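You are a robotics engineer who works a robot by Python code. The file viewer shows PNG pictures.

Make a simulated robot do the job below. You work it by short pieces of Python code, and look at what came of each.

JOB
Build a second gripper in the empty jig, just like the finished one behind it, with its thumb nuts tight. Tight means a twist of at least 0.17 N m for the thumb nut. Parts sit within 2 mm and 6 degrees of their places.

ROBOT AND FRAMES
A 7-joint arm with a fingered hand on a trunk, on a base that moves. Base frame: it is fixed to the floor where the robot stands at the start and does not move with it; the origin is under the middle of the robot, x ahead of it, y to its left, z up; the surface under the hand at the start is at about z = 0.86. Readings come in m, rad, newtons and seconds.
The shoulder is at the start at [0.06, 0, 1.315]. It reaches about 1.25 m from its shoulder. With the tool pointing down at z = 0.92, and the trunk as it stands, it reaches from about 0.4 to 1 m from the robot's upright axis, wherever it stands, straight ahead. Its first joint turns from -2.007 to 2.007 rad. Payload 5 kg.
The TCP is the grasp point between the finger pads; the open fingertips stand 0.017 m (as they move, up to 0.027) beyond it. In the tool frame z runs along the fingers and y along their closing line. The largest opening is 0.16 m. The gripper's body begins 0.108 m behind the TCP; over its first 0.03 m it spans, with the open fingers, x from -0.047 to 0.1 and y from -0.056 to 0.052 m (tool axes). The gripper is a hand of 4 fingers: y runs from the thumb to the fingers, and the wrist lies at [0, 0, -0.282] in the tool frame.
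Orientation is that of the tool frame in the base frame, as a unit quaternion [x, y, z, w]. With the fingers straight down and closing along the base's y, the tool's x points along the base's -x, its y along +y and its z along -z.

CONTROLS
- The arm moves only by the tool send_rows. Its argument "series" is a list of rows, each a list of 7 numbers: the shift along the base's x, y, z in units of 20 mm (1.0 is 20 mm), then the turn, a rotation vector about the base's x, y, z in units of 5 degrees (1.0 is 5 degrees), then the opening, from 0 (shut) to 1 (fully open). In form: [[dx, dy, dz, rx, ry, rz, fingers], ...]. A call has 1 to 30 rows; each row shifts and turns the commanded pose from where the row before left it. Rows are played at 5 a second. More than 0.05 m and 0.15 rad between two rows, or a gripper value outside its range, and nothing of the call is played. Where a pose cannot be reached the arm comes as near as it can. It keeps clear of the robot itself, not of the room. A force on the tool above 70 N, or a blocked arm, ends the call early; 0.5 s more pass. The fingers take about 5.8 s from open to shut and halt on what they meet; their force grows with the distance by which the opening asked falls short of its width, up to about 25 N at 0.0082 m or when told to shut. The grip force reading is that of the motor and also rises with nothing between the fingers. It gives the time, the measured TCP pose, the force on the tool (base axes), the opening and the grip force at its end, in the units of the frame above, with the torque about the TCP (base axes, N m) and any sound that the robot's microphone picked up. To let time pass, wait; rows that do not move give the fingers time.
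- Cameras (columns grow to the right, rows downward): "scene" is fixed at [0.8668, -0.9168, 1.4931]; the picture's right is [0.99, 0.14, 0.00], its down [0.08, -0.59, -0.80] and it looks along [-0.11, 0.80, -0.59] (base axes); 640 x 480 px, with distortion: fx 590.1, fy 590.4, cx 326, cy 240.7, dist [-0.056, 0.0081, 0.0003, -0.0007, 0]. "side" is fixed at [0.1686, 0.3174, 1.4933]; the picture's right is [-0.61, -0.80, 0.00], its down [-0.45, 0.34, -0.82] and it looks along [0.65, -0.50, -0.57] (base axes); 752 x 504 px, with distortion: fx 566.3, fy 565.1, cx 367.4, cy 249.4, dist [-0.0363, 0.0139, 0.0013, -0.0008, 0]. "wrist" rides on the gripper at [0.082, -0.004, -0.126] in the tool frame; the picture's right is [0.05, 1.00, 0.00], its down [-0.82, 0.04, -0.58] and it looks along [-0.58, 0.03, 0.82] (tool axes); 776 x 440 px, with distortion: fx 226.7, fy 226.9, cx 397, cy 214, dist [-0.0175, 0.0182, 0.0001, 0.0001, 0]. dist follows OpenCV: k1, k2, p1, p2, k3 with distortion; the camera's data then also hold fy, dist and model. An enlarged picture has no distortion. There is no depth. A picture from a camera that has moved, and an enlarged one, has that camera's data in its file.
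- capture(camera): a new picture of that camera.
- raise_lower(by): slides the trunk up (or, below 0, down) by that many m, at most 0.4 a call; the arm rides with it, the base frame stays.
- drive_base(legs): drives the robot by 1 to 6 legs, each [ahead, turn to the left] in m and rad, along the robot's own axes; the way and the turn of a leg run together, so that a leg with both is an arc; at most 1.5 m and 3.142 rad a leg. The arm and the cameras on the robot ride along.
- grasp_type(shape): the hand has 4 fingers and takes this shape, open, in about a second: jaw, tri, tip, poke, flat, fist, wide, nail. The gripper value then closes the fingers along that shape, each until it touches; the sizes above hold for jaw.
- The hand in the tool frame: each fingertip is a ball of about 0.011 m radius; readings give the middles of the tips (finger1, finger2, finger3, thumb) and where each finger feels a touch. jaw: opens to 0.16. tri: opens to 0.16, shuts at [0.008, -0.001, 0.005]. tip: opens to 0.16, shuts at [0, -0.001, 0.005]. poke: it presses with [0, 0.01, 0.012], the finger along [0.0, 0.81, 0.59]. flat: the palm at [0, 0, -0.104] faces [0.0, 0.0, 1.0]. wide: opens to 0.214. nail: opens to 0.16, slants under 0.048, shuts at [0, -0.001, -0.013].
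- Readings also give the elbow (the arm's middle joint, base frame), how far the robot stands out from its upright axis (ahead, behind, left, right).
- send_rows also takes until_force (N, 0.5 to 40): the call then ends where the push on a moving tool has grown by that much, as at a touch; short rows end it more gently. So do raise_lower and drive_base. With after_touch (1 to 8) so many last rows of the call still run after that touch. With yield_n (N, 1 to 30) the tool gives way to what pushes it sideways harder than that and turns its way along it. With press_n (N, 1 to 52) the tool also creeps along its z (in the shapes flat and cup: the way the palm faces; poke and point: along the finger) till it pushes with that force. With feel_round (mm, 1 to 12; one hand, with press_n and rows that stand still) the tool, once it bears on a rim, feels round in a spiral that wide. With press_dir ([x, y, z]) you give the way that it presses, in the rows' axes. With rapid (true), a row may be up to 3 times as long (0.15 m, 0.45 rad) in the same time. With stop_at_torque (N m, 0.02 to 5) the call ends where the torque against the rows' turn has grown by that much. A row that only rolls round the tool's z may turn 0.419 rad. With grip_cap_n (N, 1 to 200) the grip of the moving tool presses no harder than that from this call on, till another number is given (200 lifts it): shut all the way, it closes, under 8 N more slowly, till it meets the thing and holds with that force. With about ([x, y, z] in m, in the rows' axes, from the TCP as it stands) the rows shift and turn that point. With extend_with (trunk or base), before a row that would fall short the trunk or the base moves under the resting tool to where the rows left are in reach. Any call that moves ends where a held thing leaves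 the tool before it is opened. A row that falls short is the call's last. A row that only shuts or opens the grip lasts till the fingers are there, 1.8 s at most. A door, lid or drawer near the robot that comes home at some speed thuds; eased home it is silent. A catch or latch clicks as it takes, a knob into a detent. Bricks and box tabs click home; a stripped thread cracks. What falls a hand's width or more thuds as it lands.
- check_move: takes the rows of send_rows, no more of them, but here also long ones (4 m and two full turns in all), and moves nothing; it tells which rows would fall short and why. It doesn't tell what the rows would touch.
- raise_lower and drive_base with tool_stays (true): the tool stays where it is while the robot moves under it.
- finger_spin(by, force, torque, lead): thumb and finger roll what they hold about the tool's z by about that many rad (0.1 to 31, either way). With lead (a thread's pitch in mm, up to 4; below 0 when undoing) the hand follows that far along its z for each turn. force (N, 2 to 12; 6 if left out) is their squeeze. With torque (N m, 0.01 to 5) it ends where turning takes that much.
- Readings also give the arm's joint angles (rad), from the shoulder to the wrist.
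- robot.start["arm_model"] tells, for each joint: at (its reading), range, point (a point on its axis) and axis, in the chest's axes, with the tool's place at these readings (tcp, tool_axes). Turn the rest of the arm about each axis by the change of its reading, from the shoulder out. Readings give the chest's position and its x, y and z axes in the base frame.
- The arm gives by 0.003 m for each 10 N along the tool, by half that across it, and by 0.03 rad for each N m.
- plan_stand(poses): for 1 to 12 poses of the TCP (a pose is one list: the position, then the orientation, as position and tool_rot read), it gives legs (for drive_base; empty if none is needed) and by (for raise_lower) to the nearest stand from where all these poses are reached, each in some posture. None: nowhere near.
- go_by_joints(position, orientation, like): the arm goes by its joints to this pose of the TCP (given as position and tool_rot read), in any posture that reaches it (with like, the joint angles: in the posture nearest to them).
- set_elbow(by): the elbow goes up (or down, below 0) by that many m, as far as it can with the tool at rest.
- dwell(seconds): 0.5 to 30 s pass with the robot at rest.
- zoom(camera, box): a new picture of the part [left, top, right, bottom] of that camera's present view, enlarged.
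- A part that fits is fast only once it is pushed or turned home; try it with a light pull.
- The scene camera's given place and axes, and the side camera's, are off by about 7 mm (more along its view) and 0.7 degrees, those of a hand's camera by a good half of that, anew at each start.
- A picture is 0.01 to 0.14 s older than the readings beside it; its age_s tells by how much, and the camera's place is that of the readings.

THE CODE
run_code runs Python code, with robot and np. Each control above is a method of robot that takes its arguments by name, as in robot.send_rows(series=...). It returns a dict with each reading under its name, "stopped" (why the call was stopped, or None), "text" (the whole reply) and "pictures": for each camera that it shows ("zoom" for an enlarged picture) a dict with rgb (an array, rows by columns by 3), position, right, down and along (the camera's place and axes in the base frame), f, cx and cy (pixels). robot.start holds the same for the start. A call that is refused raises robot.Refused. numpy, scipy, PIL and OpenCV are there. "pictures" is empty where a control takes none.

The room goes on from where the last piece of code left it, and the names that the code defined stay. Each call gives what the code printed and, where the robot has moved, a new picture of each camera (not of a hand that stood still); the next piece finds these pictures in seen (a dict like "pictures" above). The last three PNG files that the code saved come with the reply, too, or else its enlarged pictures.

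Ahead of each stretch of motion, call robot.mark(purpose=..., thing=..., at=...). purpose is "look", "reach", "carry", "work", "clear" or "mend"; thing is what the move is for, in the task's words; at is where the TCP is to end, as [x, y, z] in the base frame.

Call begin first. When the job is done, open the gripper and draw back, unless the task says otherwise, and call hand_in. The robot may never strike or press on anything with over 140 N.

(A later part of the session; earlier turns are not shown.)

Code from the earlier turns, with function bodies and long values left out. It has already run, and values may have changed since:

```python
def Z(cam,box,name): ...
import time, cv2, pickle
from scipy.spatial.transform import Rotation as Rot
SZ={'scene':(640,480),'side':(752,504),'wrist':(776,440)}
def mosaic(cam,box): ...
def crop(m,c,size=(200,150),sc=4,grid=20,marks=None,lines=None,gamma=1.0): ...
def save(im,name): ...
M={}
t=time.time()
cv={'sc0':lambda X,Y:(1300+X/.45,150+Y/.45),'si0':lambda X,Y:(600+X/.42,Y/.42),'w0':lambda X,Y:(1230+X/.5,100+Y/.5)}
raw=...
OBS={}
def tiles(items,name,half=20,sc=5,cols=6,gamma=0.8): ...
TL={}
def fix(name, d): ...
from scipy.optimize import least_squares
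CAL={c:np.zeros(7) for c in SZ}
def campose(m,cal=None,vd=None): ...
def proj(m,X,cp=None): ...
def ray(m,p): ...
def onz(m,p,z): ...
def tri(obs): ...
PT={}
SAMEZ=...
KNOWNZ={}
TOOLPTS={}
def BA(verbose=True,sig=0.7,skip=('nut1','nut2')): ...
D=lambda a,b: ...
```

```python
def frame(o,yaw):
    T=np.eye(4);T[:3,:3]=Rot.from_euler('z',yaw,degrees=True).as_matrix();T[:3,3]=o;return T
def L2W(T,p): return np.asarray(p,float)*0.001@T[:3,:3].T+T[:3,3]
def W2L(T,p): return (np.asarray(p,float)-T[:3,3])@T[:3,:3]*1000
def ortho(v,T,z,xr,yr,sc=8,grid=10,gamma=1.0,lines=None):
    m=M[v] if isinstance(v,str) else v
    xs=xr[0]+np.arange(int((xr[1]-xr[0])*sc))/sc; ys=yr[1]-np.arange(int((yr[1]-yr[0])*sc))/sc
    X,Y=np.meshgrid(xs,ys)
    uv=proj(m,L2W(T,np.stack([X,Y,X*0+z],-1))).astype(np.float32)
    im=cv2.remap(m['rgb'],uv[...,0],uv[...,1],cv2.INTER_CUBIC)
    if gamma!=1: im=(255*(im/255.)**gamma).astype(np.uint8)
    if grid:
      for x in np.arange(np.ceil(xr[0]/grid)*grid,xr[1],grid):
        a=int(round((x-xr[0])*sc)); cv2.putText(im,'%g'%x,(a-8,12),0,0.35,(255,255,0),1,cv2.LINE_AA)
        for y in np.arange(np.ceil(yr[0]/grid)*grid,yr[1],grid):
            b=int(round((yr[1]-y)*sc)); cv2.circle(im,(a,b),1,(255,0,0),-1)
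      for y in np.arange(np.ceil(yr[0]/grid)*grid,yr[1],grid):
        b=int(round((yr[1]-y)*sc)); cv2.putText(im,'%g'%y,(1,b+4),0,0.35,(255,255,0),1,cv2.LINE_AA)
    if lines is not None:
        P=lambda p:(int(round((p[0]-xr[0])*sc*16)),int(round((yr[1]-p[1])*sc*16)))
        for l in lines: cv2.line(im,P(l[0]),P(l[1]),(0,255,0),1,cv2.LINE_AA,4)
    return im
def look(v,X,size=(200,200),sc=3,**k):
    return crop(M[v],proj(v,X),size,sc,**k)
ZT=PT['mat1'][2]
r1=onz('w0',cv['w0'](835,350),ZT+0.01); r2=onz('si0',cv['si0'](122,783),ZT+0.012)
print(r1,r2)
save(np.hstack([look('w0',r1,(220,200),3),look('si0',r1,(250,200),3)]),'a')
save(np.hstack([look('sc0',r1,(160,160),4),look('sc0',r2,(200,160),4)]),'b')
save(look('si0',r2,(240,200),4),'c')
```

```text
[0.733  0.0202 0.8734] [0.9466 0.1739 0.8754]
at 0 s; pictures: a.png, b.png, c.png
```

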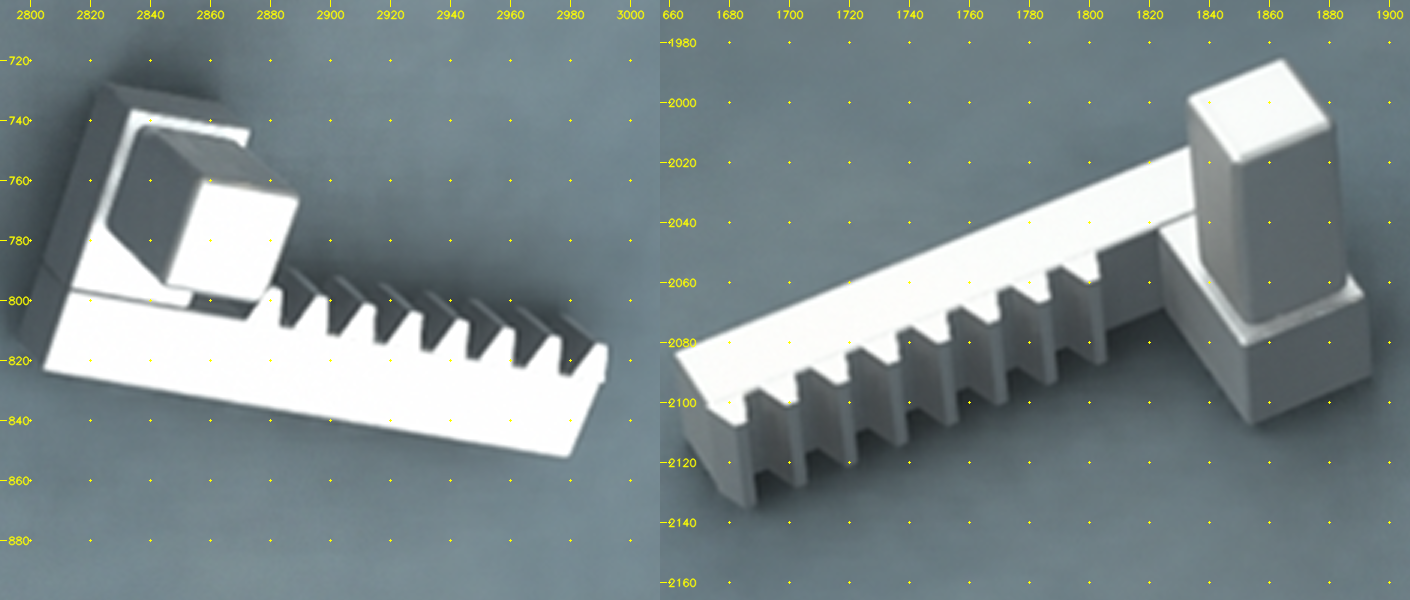

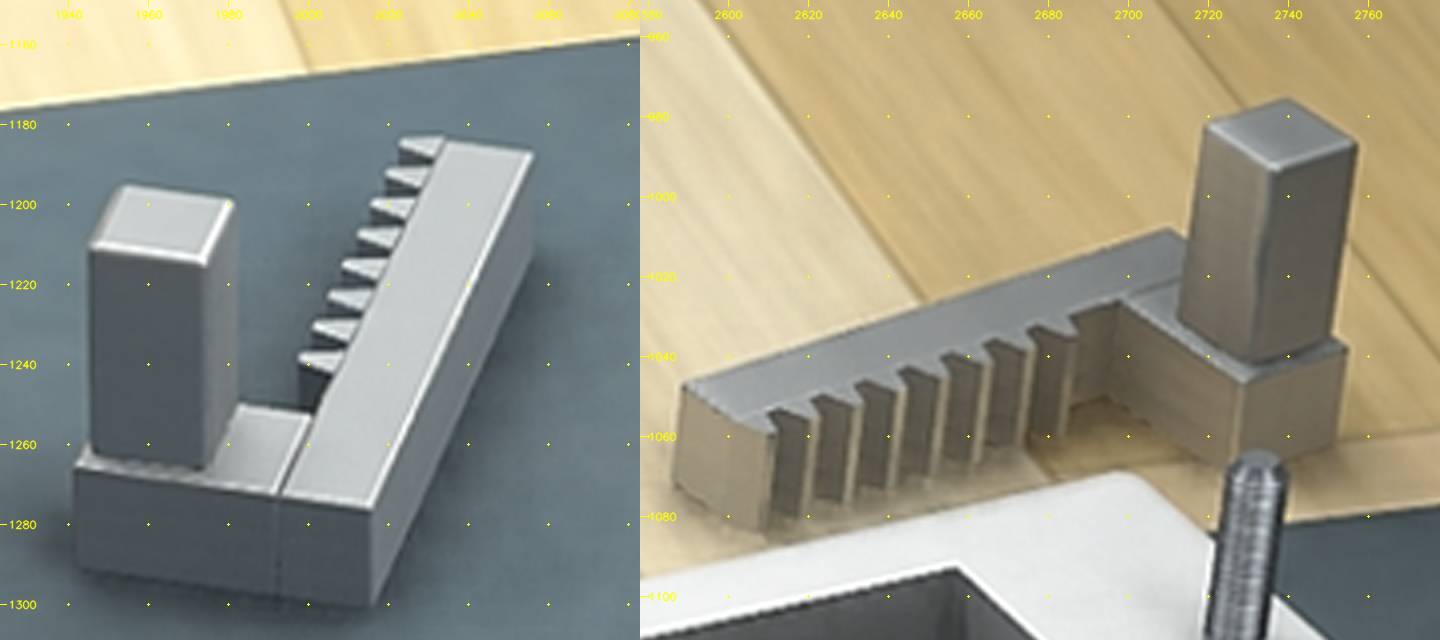

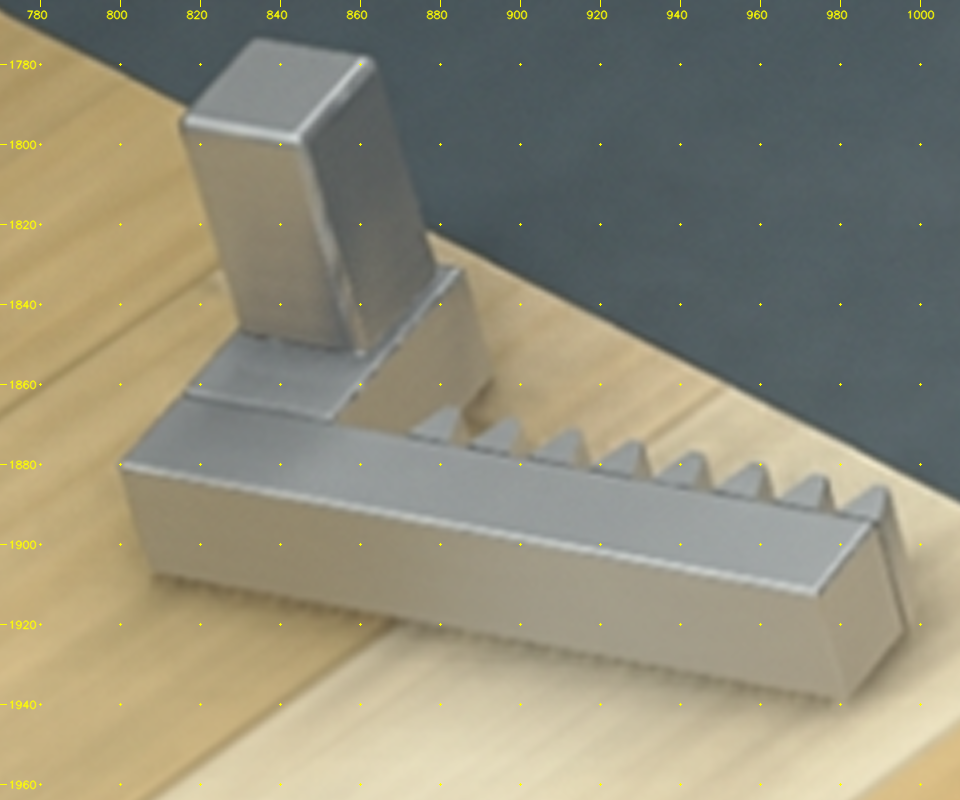

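```python
def UL(v,X,size,sc,off=0):
    c=proj(v,X); x0=int(round(c[0]-size[0]/2)); y0=int(round(c[1]-size[1]/2))
    return lambda a,b:(v,np.array([x0+(a-off)/sc,y0+b/sc]))
w=UL('w0',r1,(220,200),3); s=UL('si0',r1,(250,200),3,660); c=UL('sc0',r1,(160,160),4)
c2=UL('sc0',r2,(200,160),4,640); s2=UL('si0',r2,(240,200),4)
def T3(*o):
    X=tri(o); e=max(np.linalg.norm(proj(v,X)-p) for v,p in o); print(np.round(X*1000,1),'err %.1f'%e); return X
A=T3(w(43,370),c(373,509))  # back corner at post end top
B=T3(w(569,458),s(675,353),c(534,152)) # back corner far end top
Cc=T3(w(131,109),s(1364,293),c(75,461))
Dd=T3(w(251,129),s(1247,343))
P1=T3(w(202,178),s(1334,124),c(88,251))
P2=T3(w(300,196),s(1237,163),c(122,183))
P3=T3(w(262,303),s(1187,98),c(236,198))
P4=T3(w(164,285),s(1283,58),c(205,265))
yaw=np.degrees(np.arctan2(*(B-A)[[1,0]])); print(yaw)
pc=(P1+P2+P3+P4)/4
TR1=frame([pc[0],pc[1],ZT],yaw); print(pc)
print(W2L(TR1,[A,B,Cc,Dd,P1,P2,P3,P4]).round(1))
A2=T3(c2(1171,227),s2(121,464)); B2=T3(c2(681,384),s2(819,594))
Q=[T3(c2(1204,124),s2(302,140)),T3(c2(1273,170),s2(373,57)),T3(c2(1358,143),s2(254,37)),T3(c2(1287,97),s2(179,121))]
yaw=np.degrees(np.arctan2(*(B2-A2)[[1,0]])); print(yaw)
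pc=np.mean(Q,0); TR2=frame([pc[0],pc[1],ZT],yaw); print(pc)
print(W2L(TR2,[A2,B2]+Q).round(1))
save(ortho('w0',TR1,10,(-12,56),(-24,12),16,5),'a')
save(ortho('si0',TR1,10,(-12,56),(-24,12),16,5),'b')
save(ortho('si0',TR2,10,(-12,56),(-24,12),16,5),'c')
```

```text
[740.8  -5.4 873.2] err 0.1
[746.6  47.6 873.3] err 0.5
[716.8  -2.7 873.5] err 0.6
[717.9   8.6 873.5] err 0.6
[717.9  -1.7 892.8] err 0.3
[719.    7.5 893.1] err 0.9
[728.2   6.5 893.1] err 1.0
[727.3  -2.6 892.8] err 0.2
83.76789548254499
[0.7231 0.0024 0.8929]
[[ -5.9 -18.5   9.8]
 [ 47.4 -18.5   9.9]
 [ -5.8   5.7  10.1]
 [  5.6   5.9  10. ]
 [ -4.6   4.7  29.3]
 [  4.6   4.6  29.6]
 [  4.6  -4.7  29.6]
 [ -4.6  -4.7  29.4]]
[958.2 195.3 873.2] err 0.4
[916.2 162.3 873.2] err 0.0
[958.4 178.1 893. ] err 0.0
[964.1 171.1 892.9] err 0.3
[971.4 176.8 892.9] err 0.2
[965.6 184.  893. ] err 0.1
-141.86005129309376
[0.9649 0.1775 0.893 ]
[[ -5.7 -18.1   9.8]
 [ 47.7 -18.1   9.7]
 [  4.7  -4.4  29.6]
 [  4.5   4.6  29.5]
 [ -4.7   4.5  29.5]
 [ -4.6  -4.7  29.5]]
at 0 s; pictures: a.png, b.png, c.png
```

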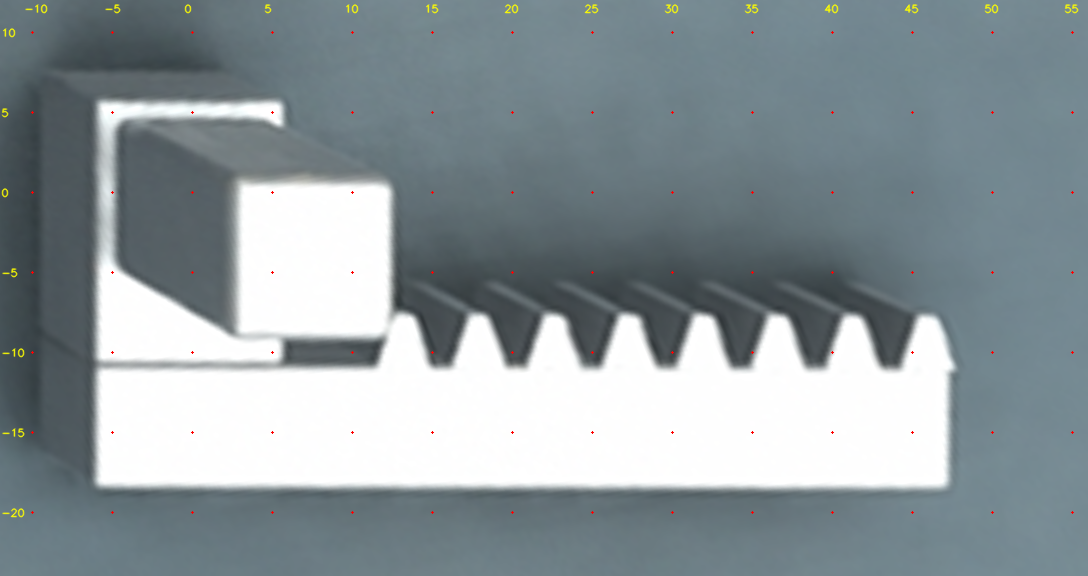

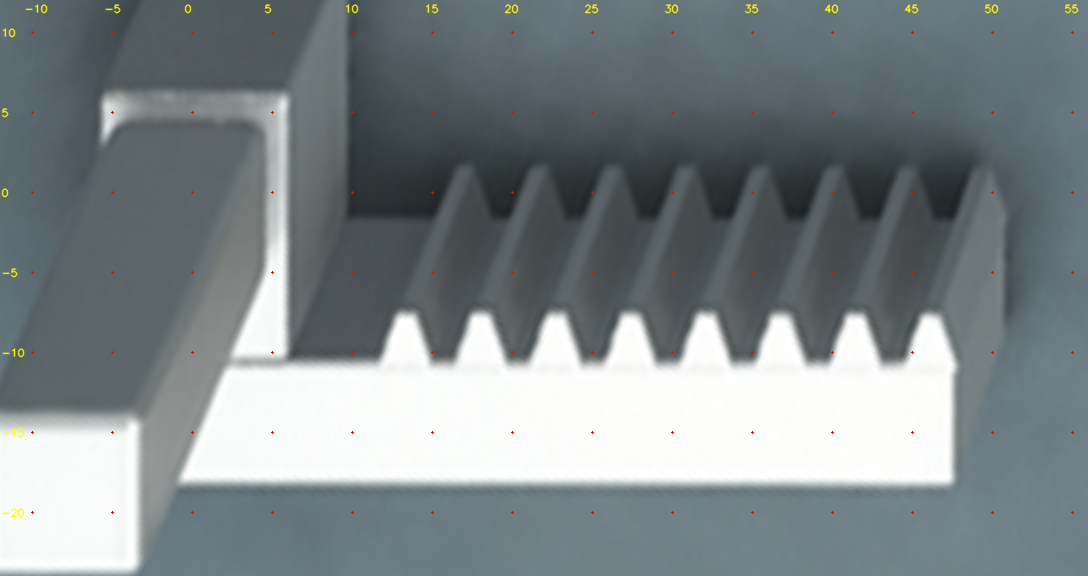

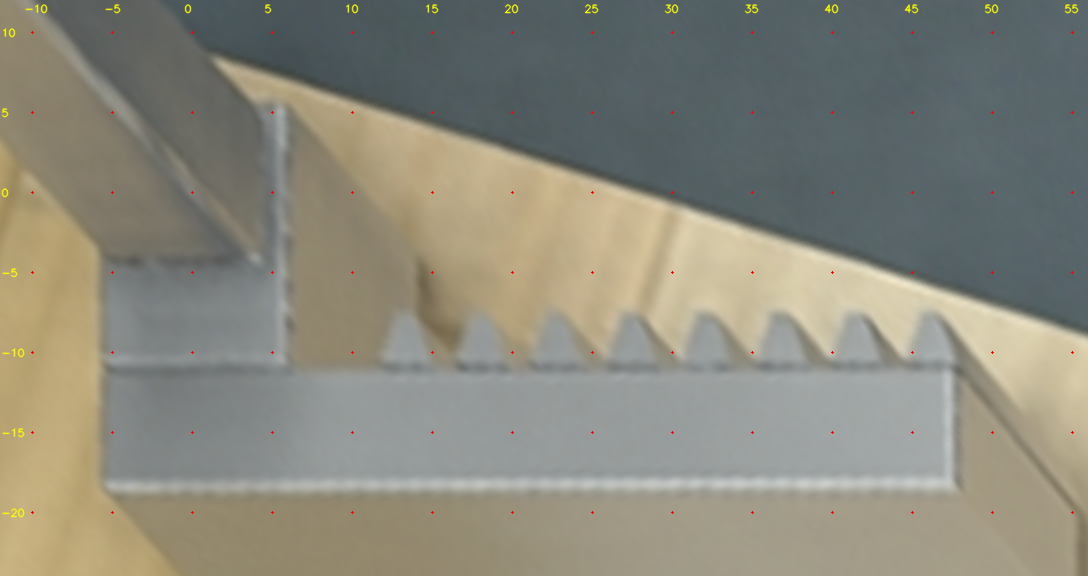

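```python
ang=lambda d: np.degrees(np.arctan2(d[1],d[0]))
def mkframes():
    global TJ,TH,TC,TM,ZT
    ZT=PT['mat1'][2]
    c=(PT['J2']+PT['J3'])/2; TJ=frame([c[0],c[1],ZT],ang(PT['J1']-PT['J3']))
    c=(PT['sA']+PT['sB'])/2; TH=frame([c[0],c[1],ZT],ang(PT['sB']-PT['sA']))
    c=PT['ch0']; TC=frame([c[0],c[1],ZT],ang(PT['ch2']-PT['ch1']))
    x=PT['M1']-PT['M3'];x/=np.linalg.norm(x); y=PT['M1']-PT['M2']; y-=x*(x@y); y/=np.linalg.norm(y); z=np.cross(x,y)
    TM=np.eye(4);TM[:3,:3]=np.array([x,y,z]).T; TM[:3,3]=(PT['M2']+PT['M3'])/2-z*(PT['J1'][2]-ZT)
mkframes()
print(TJ,TH,TC,TM,sep='\n')
save(look('sc0',TJ[:3,3]+[0,0,.01],(660,720),1.6,grid=50),'a')
save(look('si0',TJ[:3,3]+[0,0,.01],(520,380),2.5,grid=50),'b')
save(np.vstack([look('sc0',TH[:3,3]+[0,0,.025],(540,300),2.2,grid=50),look('si0',TH[:3,3]+[0,0,.025],(540,340),2.2,grid=50)]),'c')
```

```text
[[-0.3485 -0.9373  0.      0.8652]
 [ 0.9373 -0.3485  0.     -0.374 ]
 [ 0.      0.      1.      0.8634]
 [ 0.      0.      0.      1.    ]]
[[ 0.8615 -0.5077  0.      0.9094]
 [ 0.5077  0.8615  0.      0.0453]
 [ 0.      0.      1.      0.8634]
 [ 0.      0.      0.      1.    ]]
[[-0.2658 -0.964   0.      0.7378]
 [ 0.964  -0.2658  0.     -0.1083]
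 [ 0.      0.      1.      0.8634]
 [ 0.      0.      0.      1.    ]]
[[-0.3488 -0.8455 -0.4043  1.0657]
 [ 0.9372 -0.3146 -0.1504 -0.2996]
 [-0.     -0.4314  0.9021  0.8995]
 [ 0.      0.      0.      1.    ]]
at 0 s; pictures: a.png, b.png, c.png
```

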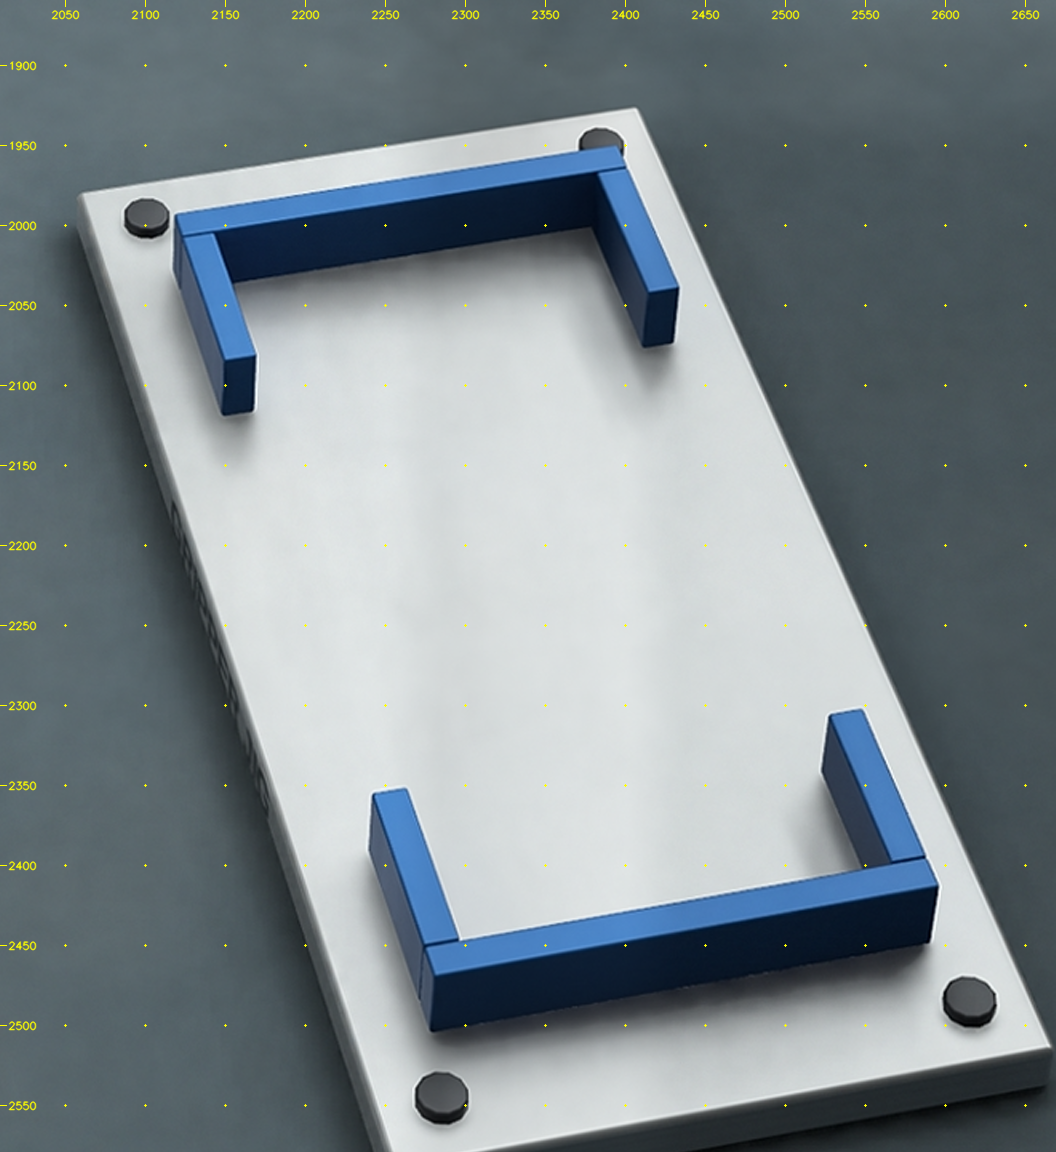

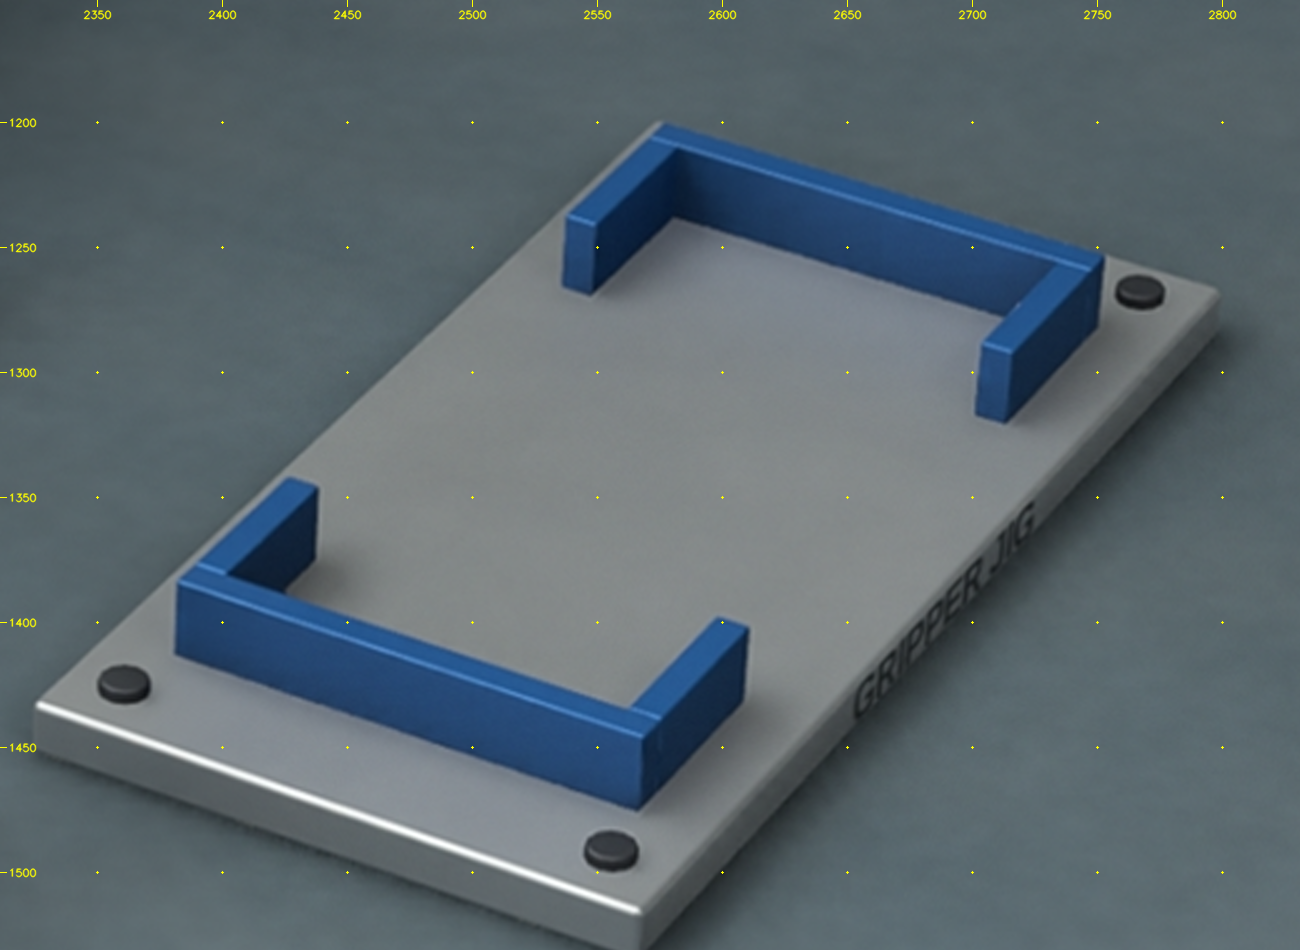

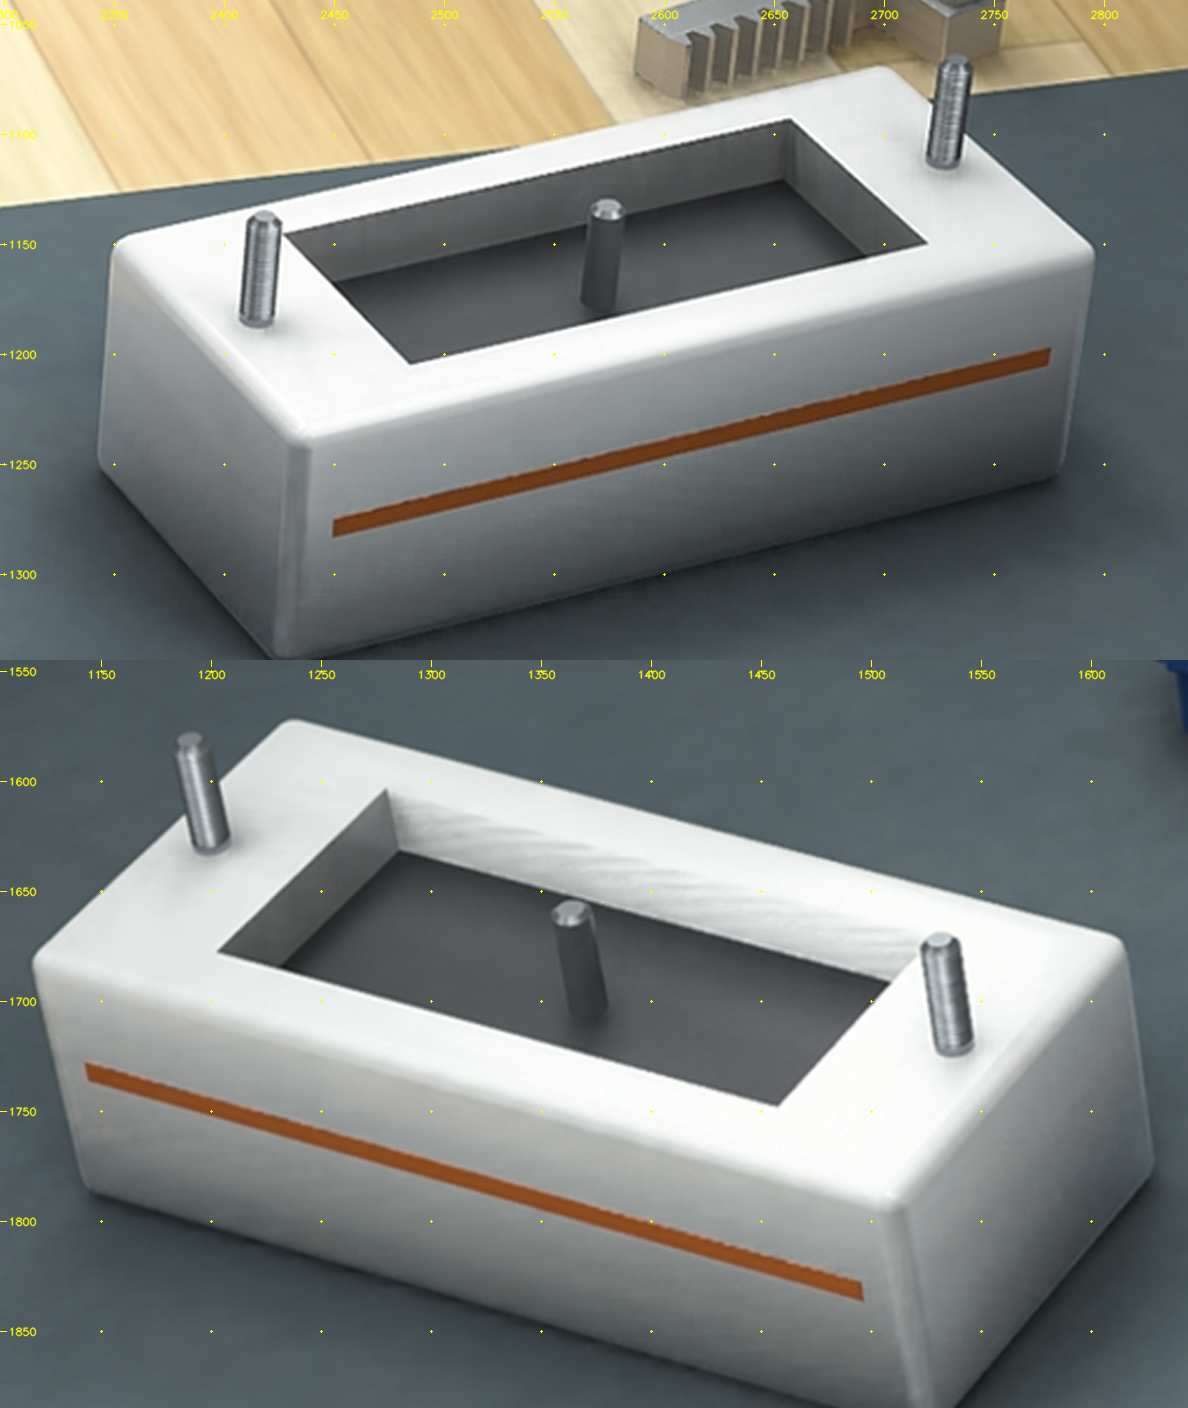

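```python
c=UL('sc0',TJ[:3,3]+[0,0,.01],(660,720),1.6); s=UL('si0',TJ[:3,3]+[0,0,.01],(520,380),2.5)
for o in [(c(213,233),s(633,710)),(c(597,172),s(223,573)),(c(459,939),s(1060,261)),(c(893,861),s(677,148)),(c(256,355),s(720,617)),(c(829,714),s(596,224))]:
    print(W2L(TJ,tri(o)).round(1))
def onplane(o,T,axis,val):
    C,d=ray(*o); Cl=W2L(T,C); dl=d@T[:3,:3]; return Cl+dl*(val-Cl[axis])/dl[axis]
print('plate',onplane(s(673,217),TJ,0,-64.5),onplane(c(592,226),TJ,0,64.5))
c=UL('sc0',TH[:3,3]+[0,0,.025],(540,300),2.2); s0=UL('si0',TH[:3,3]+[0,0,.025],(540,340),2.2); s=lambda a,b:s0(a,b-660)
print('floor',onplane(c(785,179),TH,1,18.6),onplane(s(399,850),TH,1,-18.6))
save(np.vstack([ortho(v,TH,39,(-72,72),(-36,36),6) for v in ['sc0','si0','w0']]),'a')
save(np.vstack([ortho(v,TC,19,(-72,72),(-36,36),6) for v in ['sc0','si0','w0']]),'b')
save(np.hstack([look('sc0',TC[:3,3]+[0,0,.015],(300,380),2,grid=50,gamma=.7),look('si0',TC[:3,3]+[0,0,.015],(480,380),2,grid=50,gamma=.7)]),'c')
```

```text
[65.  29.9 19.7]
[ 65.2 -29.8  19.9]
[-65.2  29.6  20. ]
[-65.  -29.7  19.8]
[39.9 29.7 19.8]
[-40.  -29.6  19.9]
plate [-64.5    -29.2428   8.8098] [ 64.5    -29.3727   9.1512]
floor [41.9666 18.6    29.8937] [ 41.739  -18.6     29.8042]
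at 0 s; pictures: a.png, b.png, c.png
```

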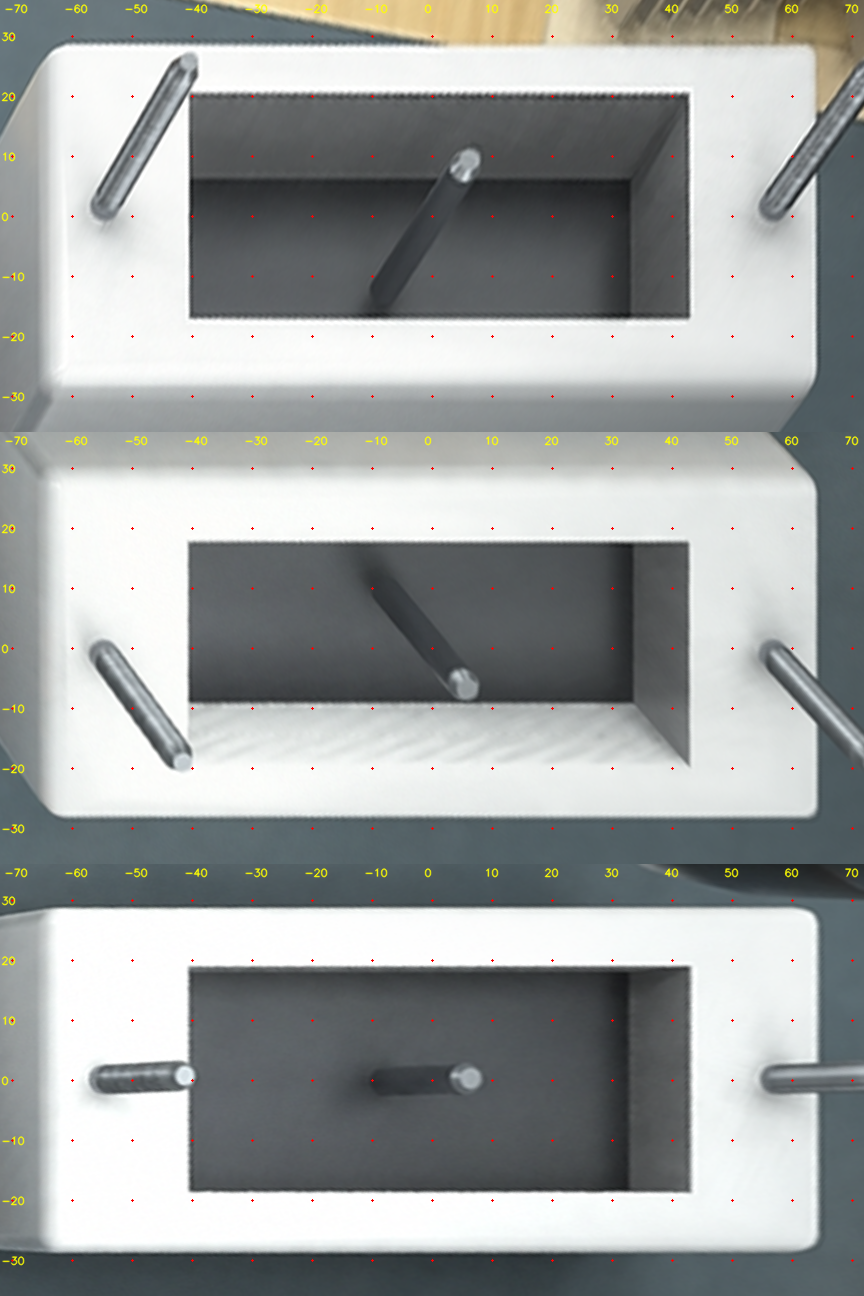

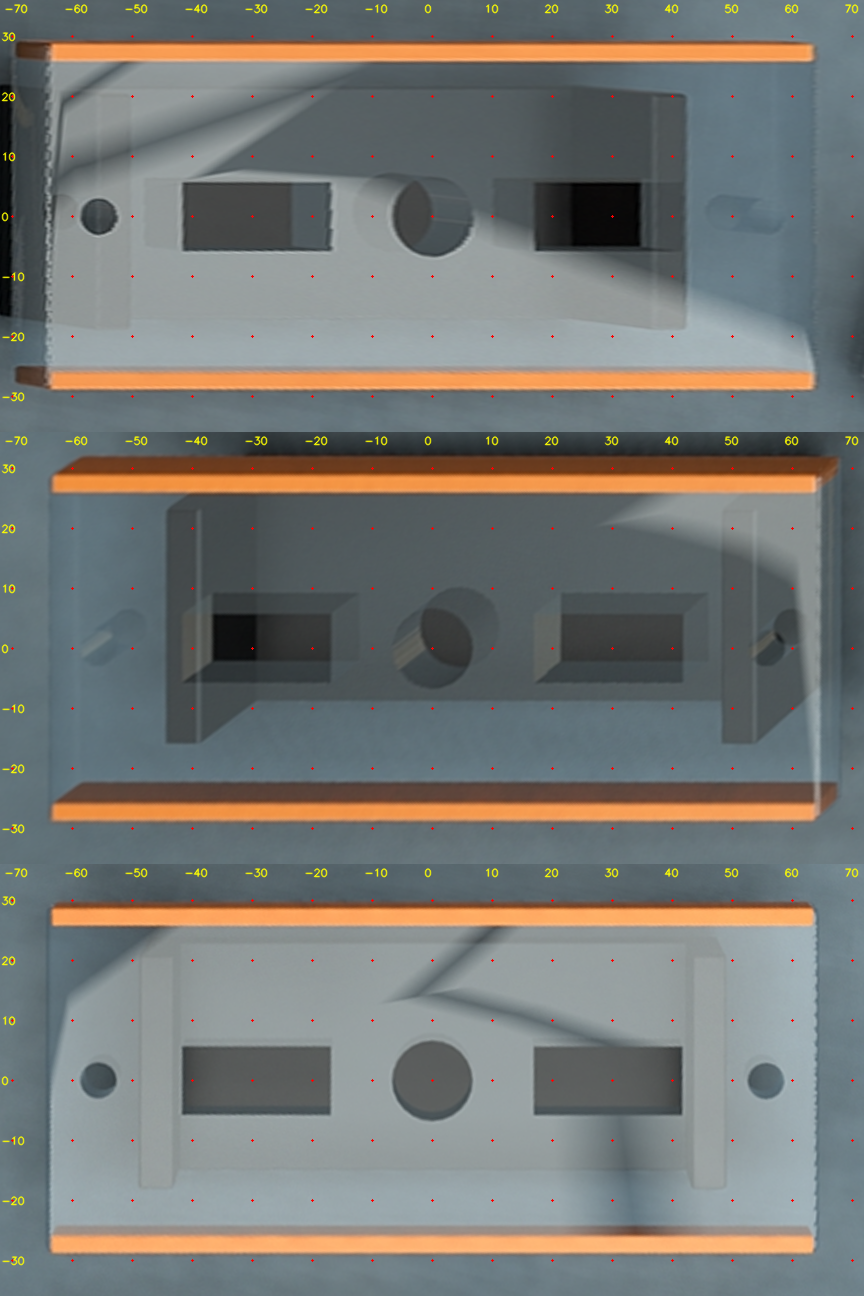

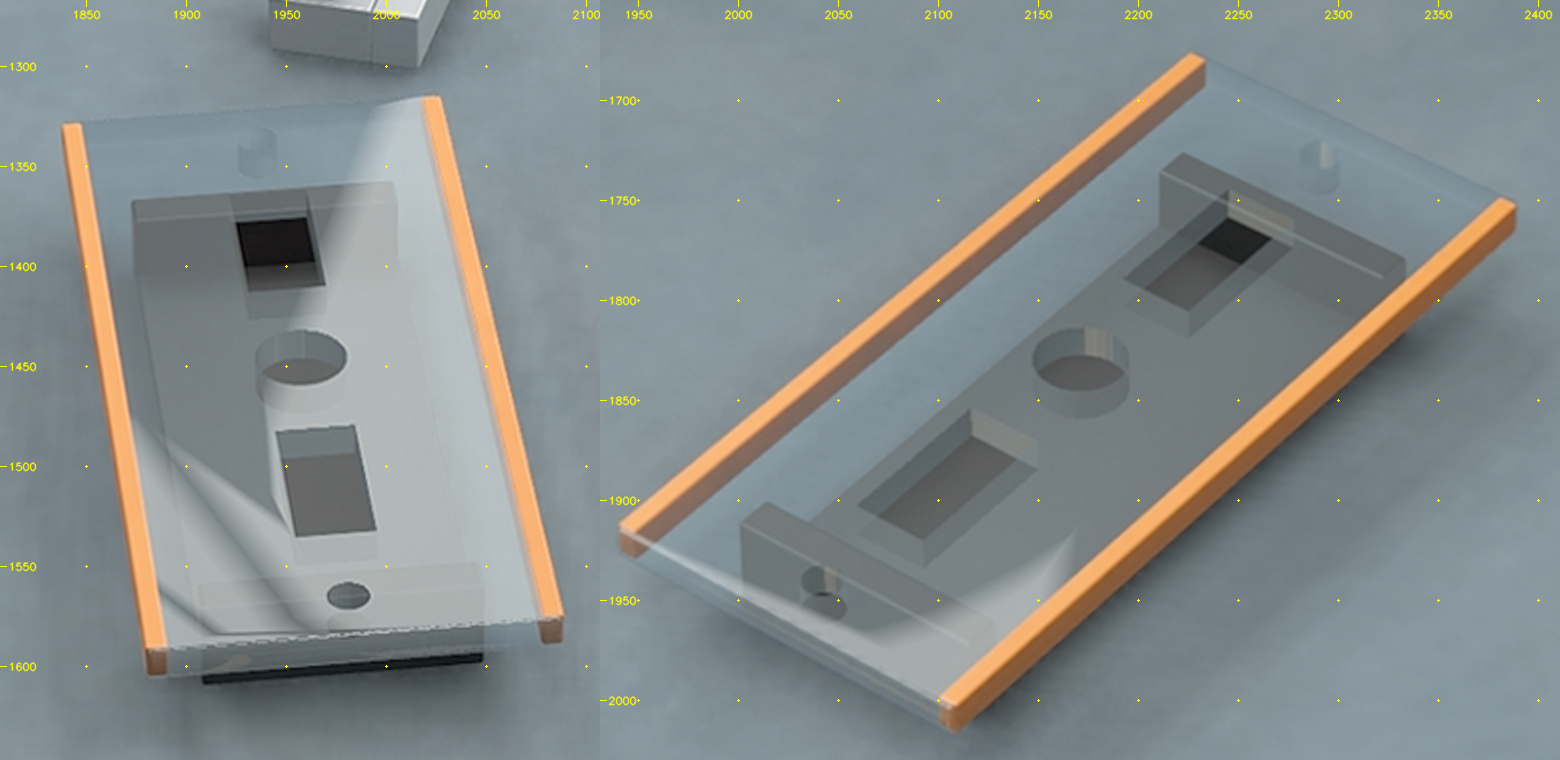

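```python
f1=tri([('sc0',cv['sc0'](488,692)),('si0',cv['si0'](667,611))]); f2=tri([('sc0',cv['sc0'](392,395)),('si0',cv['si0'](311,875))])
n1=tri([(v,OBS[('nut1',v)]) for v in ['sc0','si0','w0']]); n2=tri([(v,OBS[('nut2',v)]) for v in ['sc0','si0','w0']])
print(f1,f2,n1,n2)
save(np.hstack([look(v,f1,(140,240),3.5,gamma=.55) for v in ['sc0','si0','w0']]),'a')
save(np.hstack([look(v,f2,(150,250),3.5,gamma=.55) for v in ['sc0','si0']]),'b')
d=np.array([0,0,.012])
save(np.vstack([np.hstack([look(v,X-d,(160,150),3,gamma=.7) for v in ['sc0','si0','w0']]) for X in [n1,n2,PT['pin_top']]]),'c')
```

```text
[ 0.8656 -0.2118  0.894 ] [0.7758 0.1193 0.894 ] [ 0.9501 -0.0697  0.8885] [0.6091 0.1241 0.8899]
at 0 s; pictures: a.png, b.png, c.png
```

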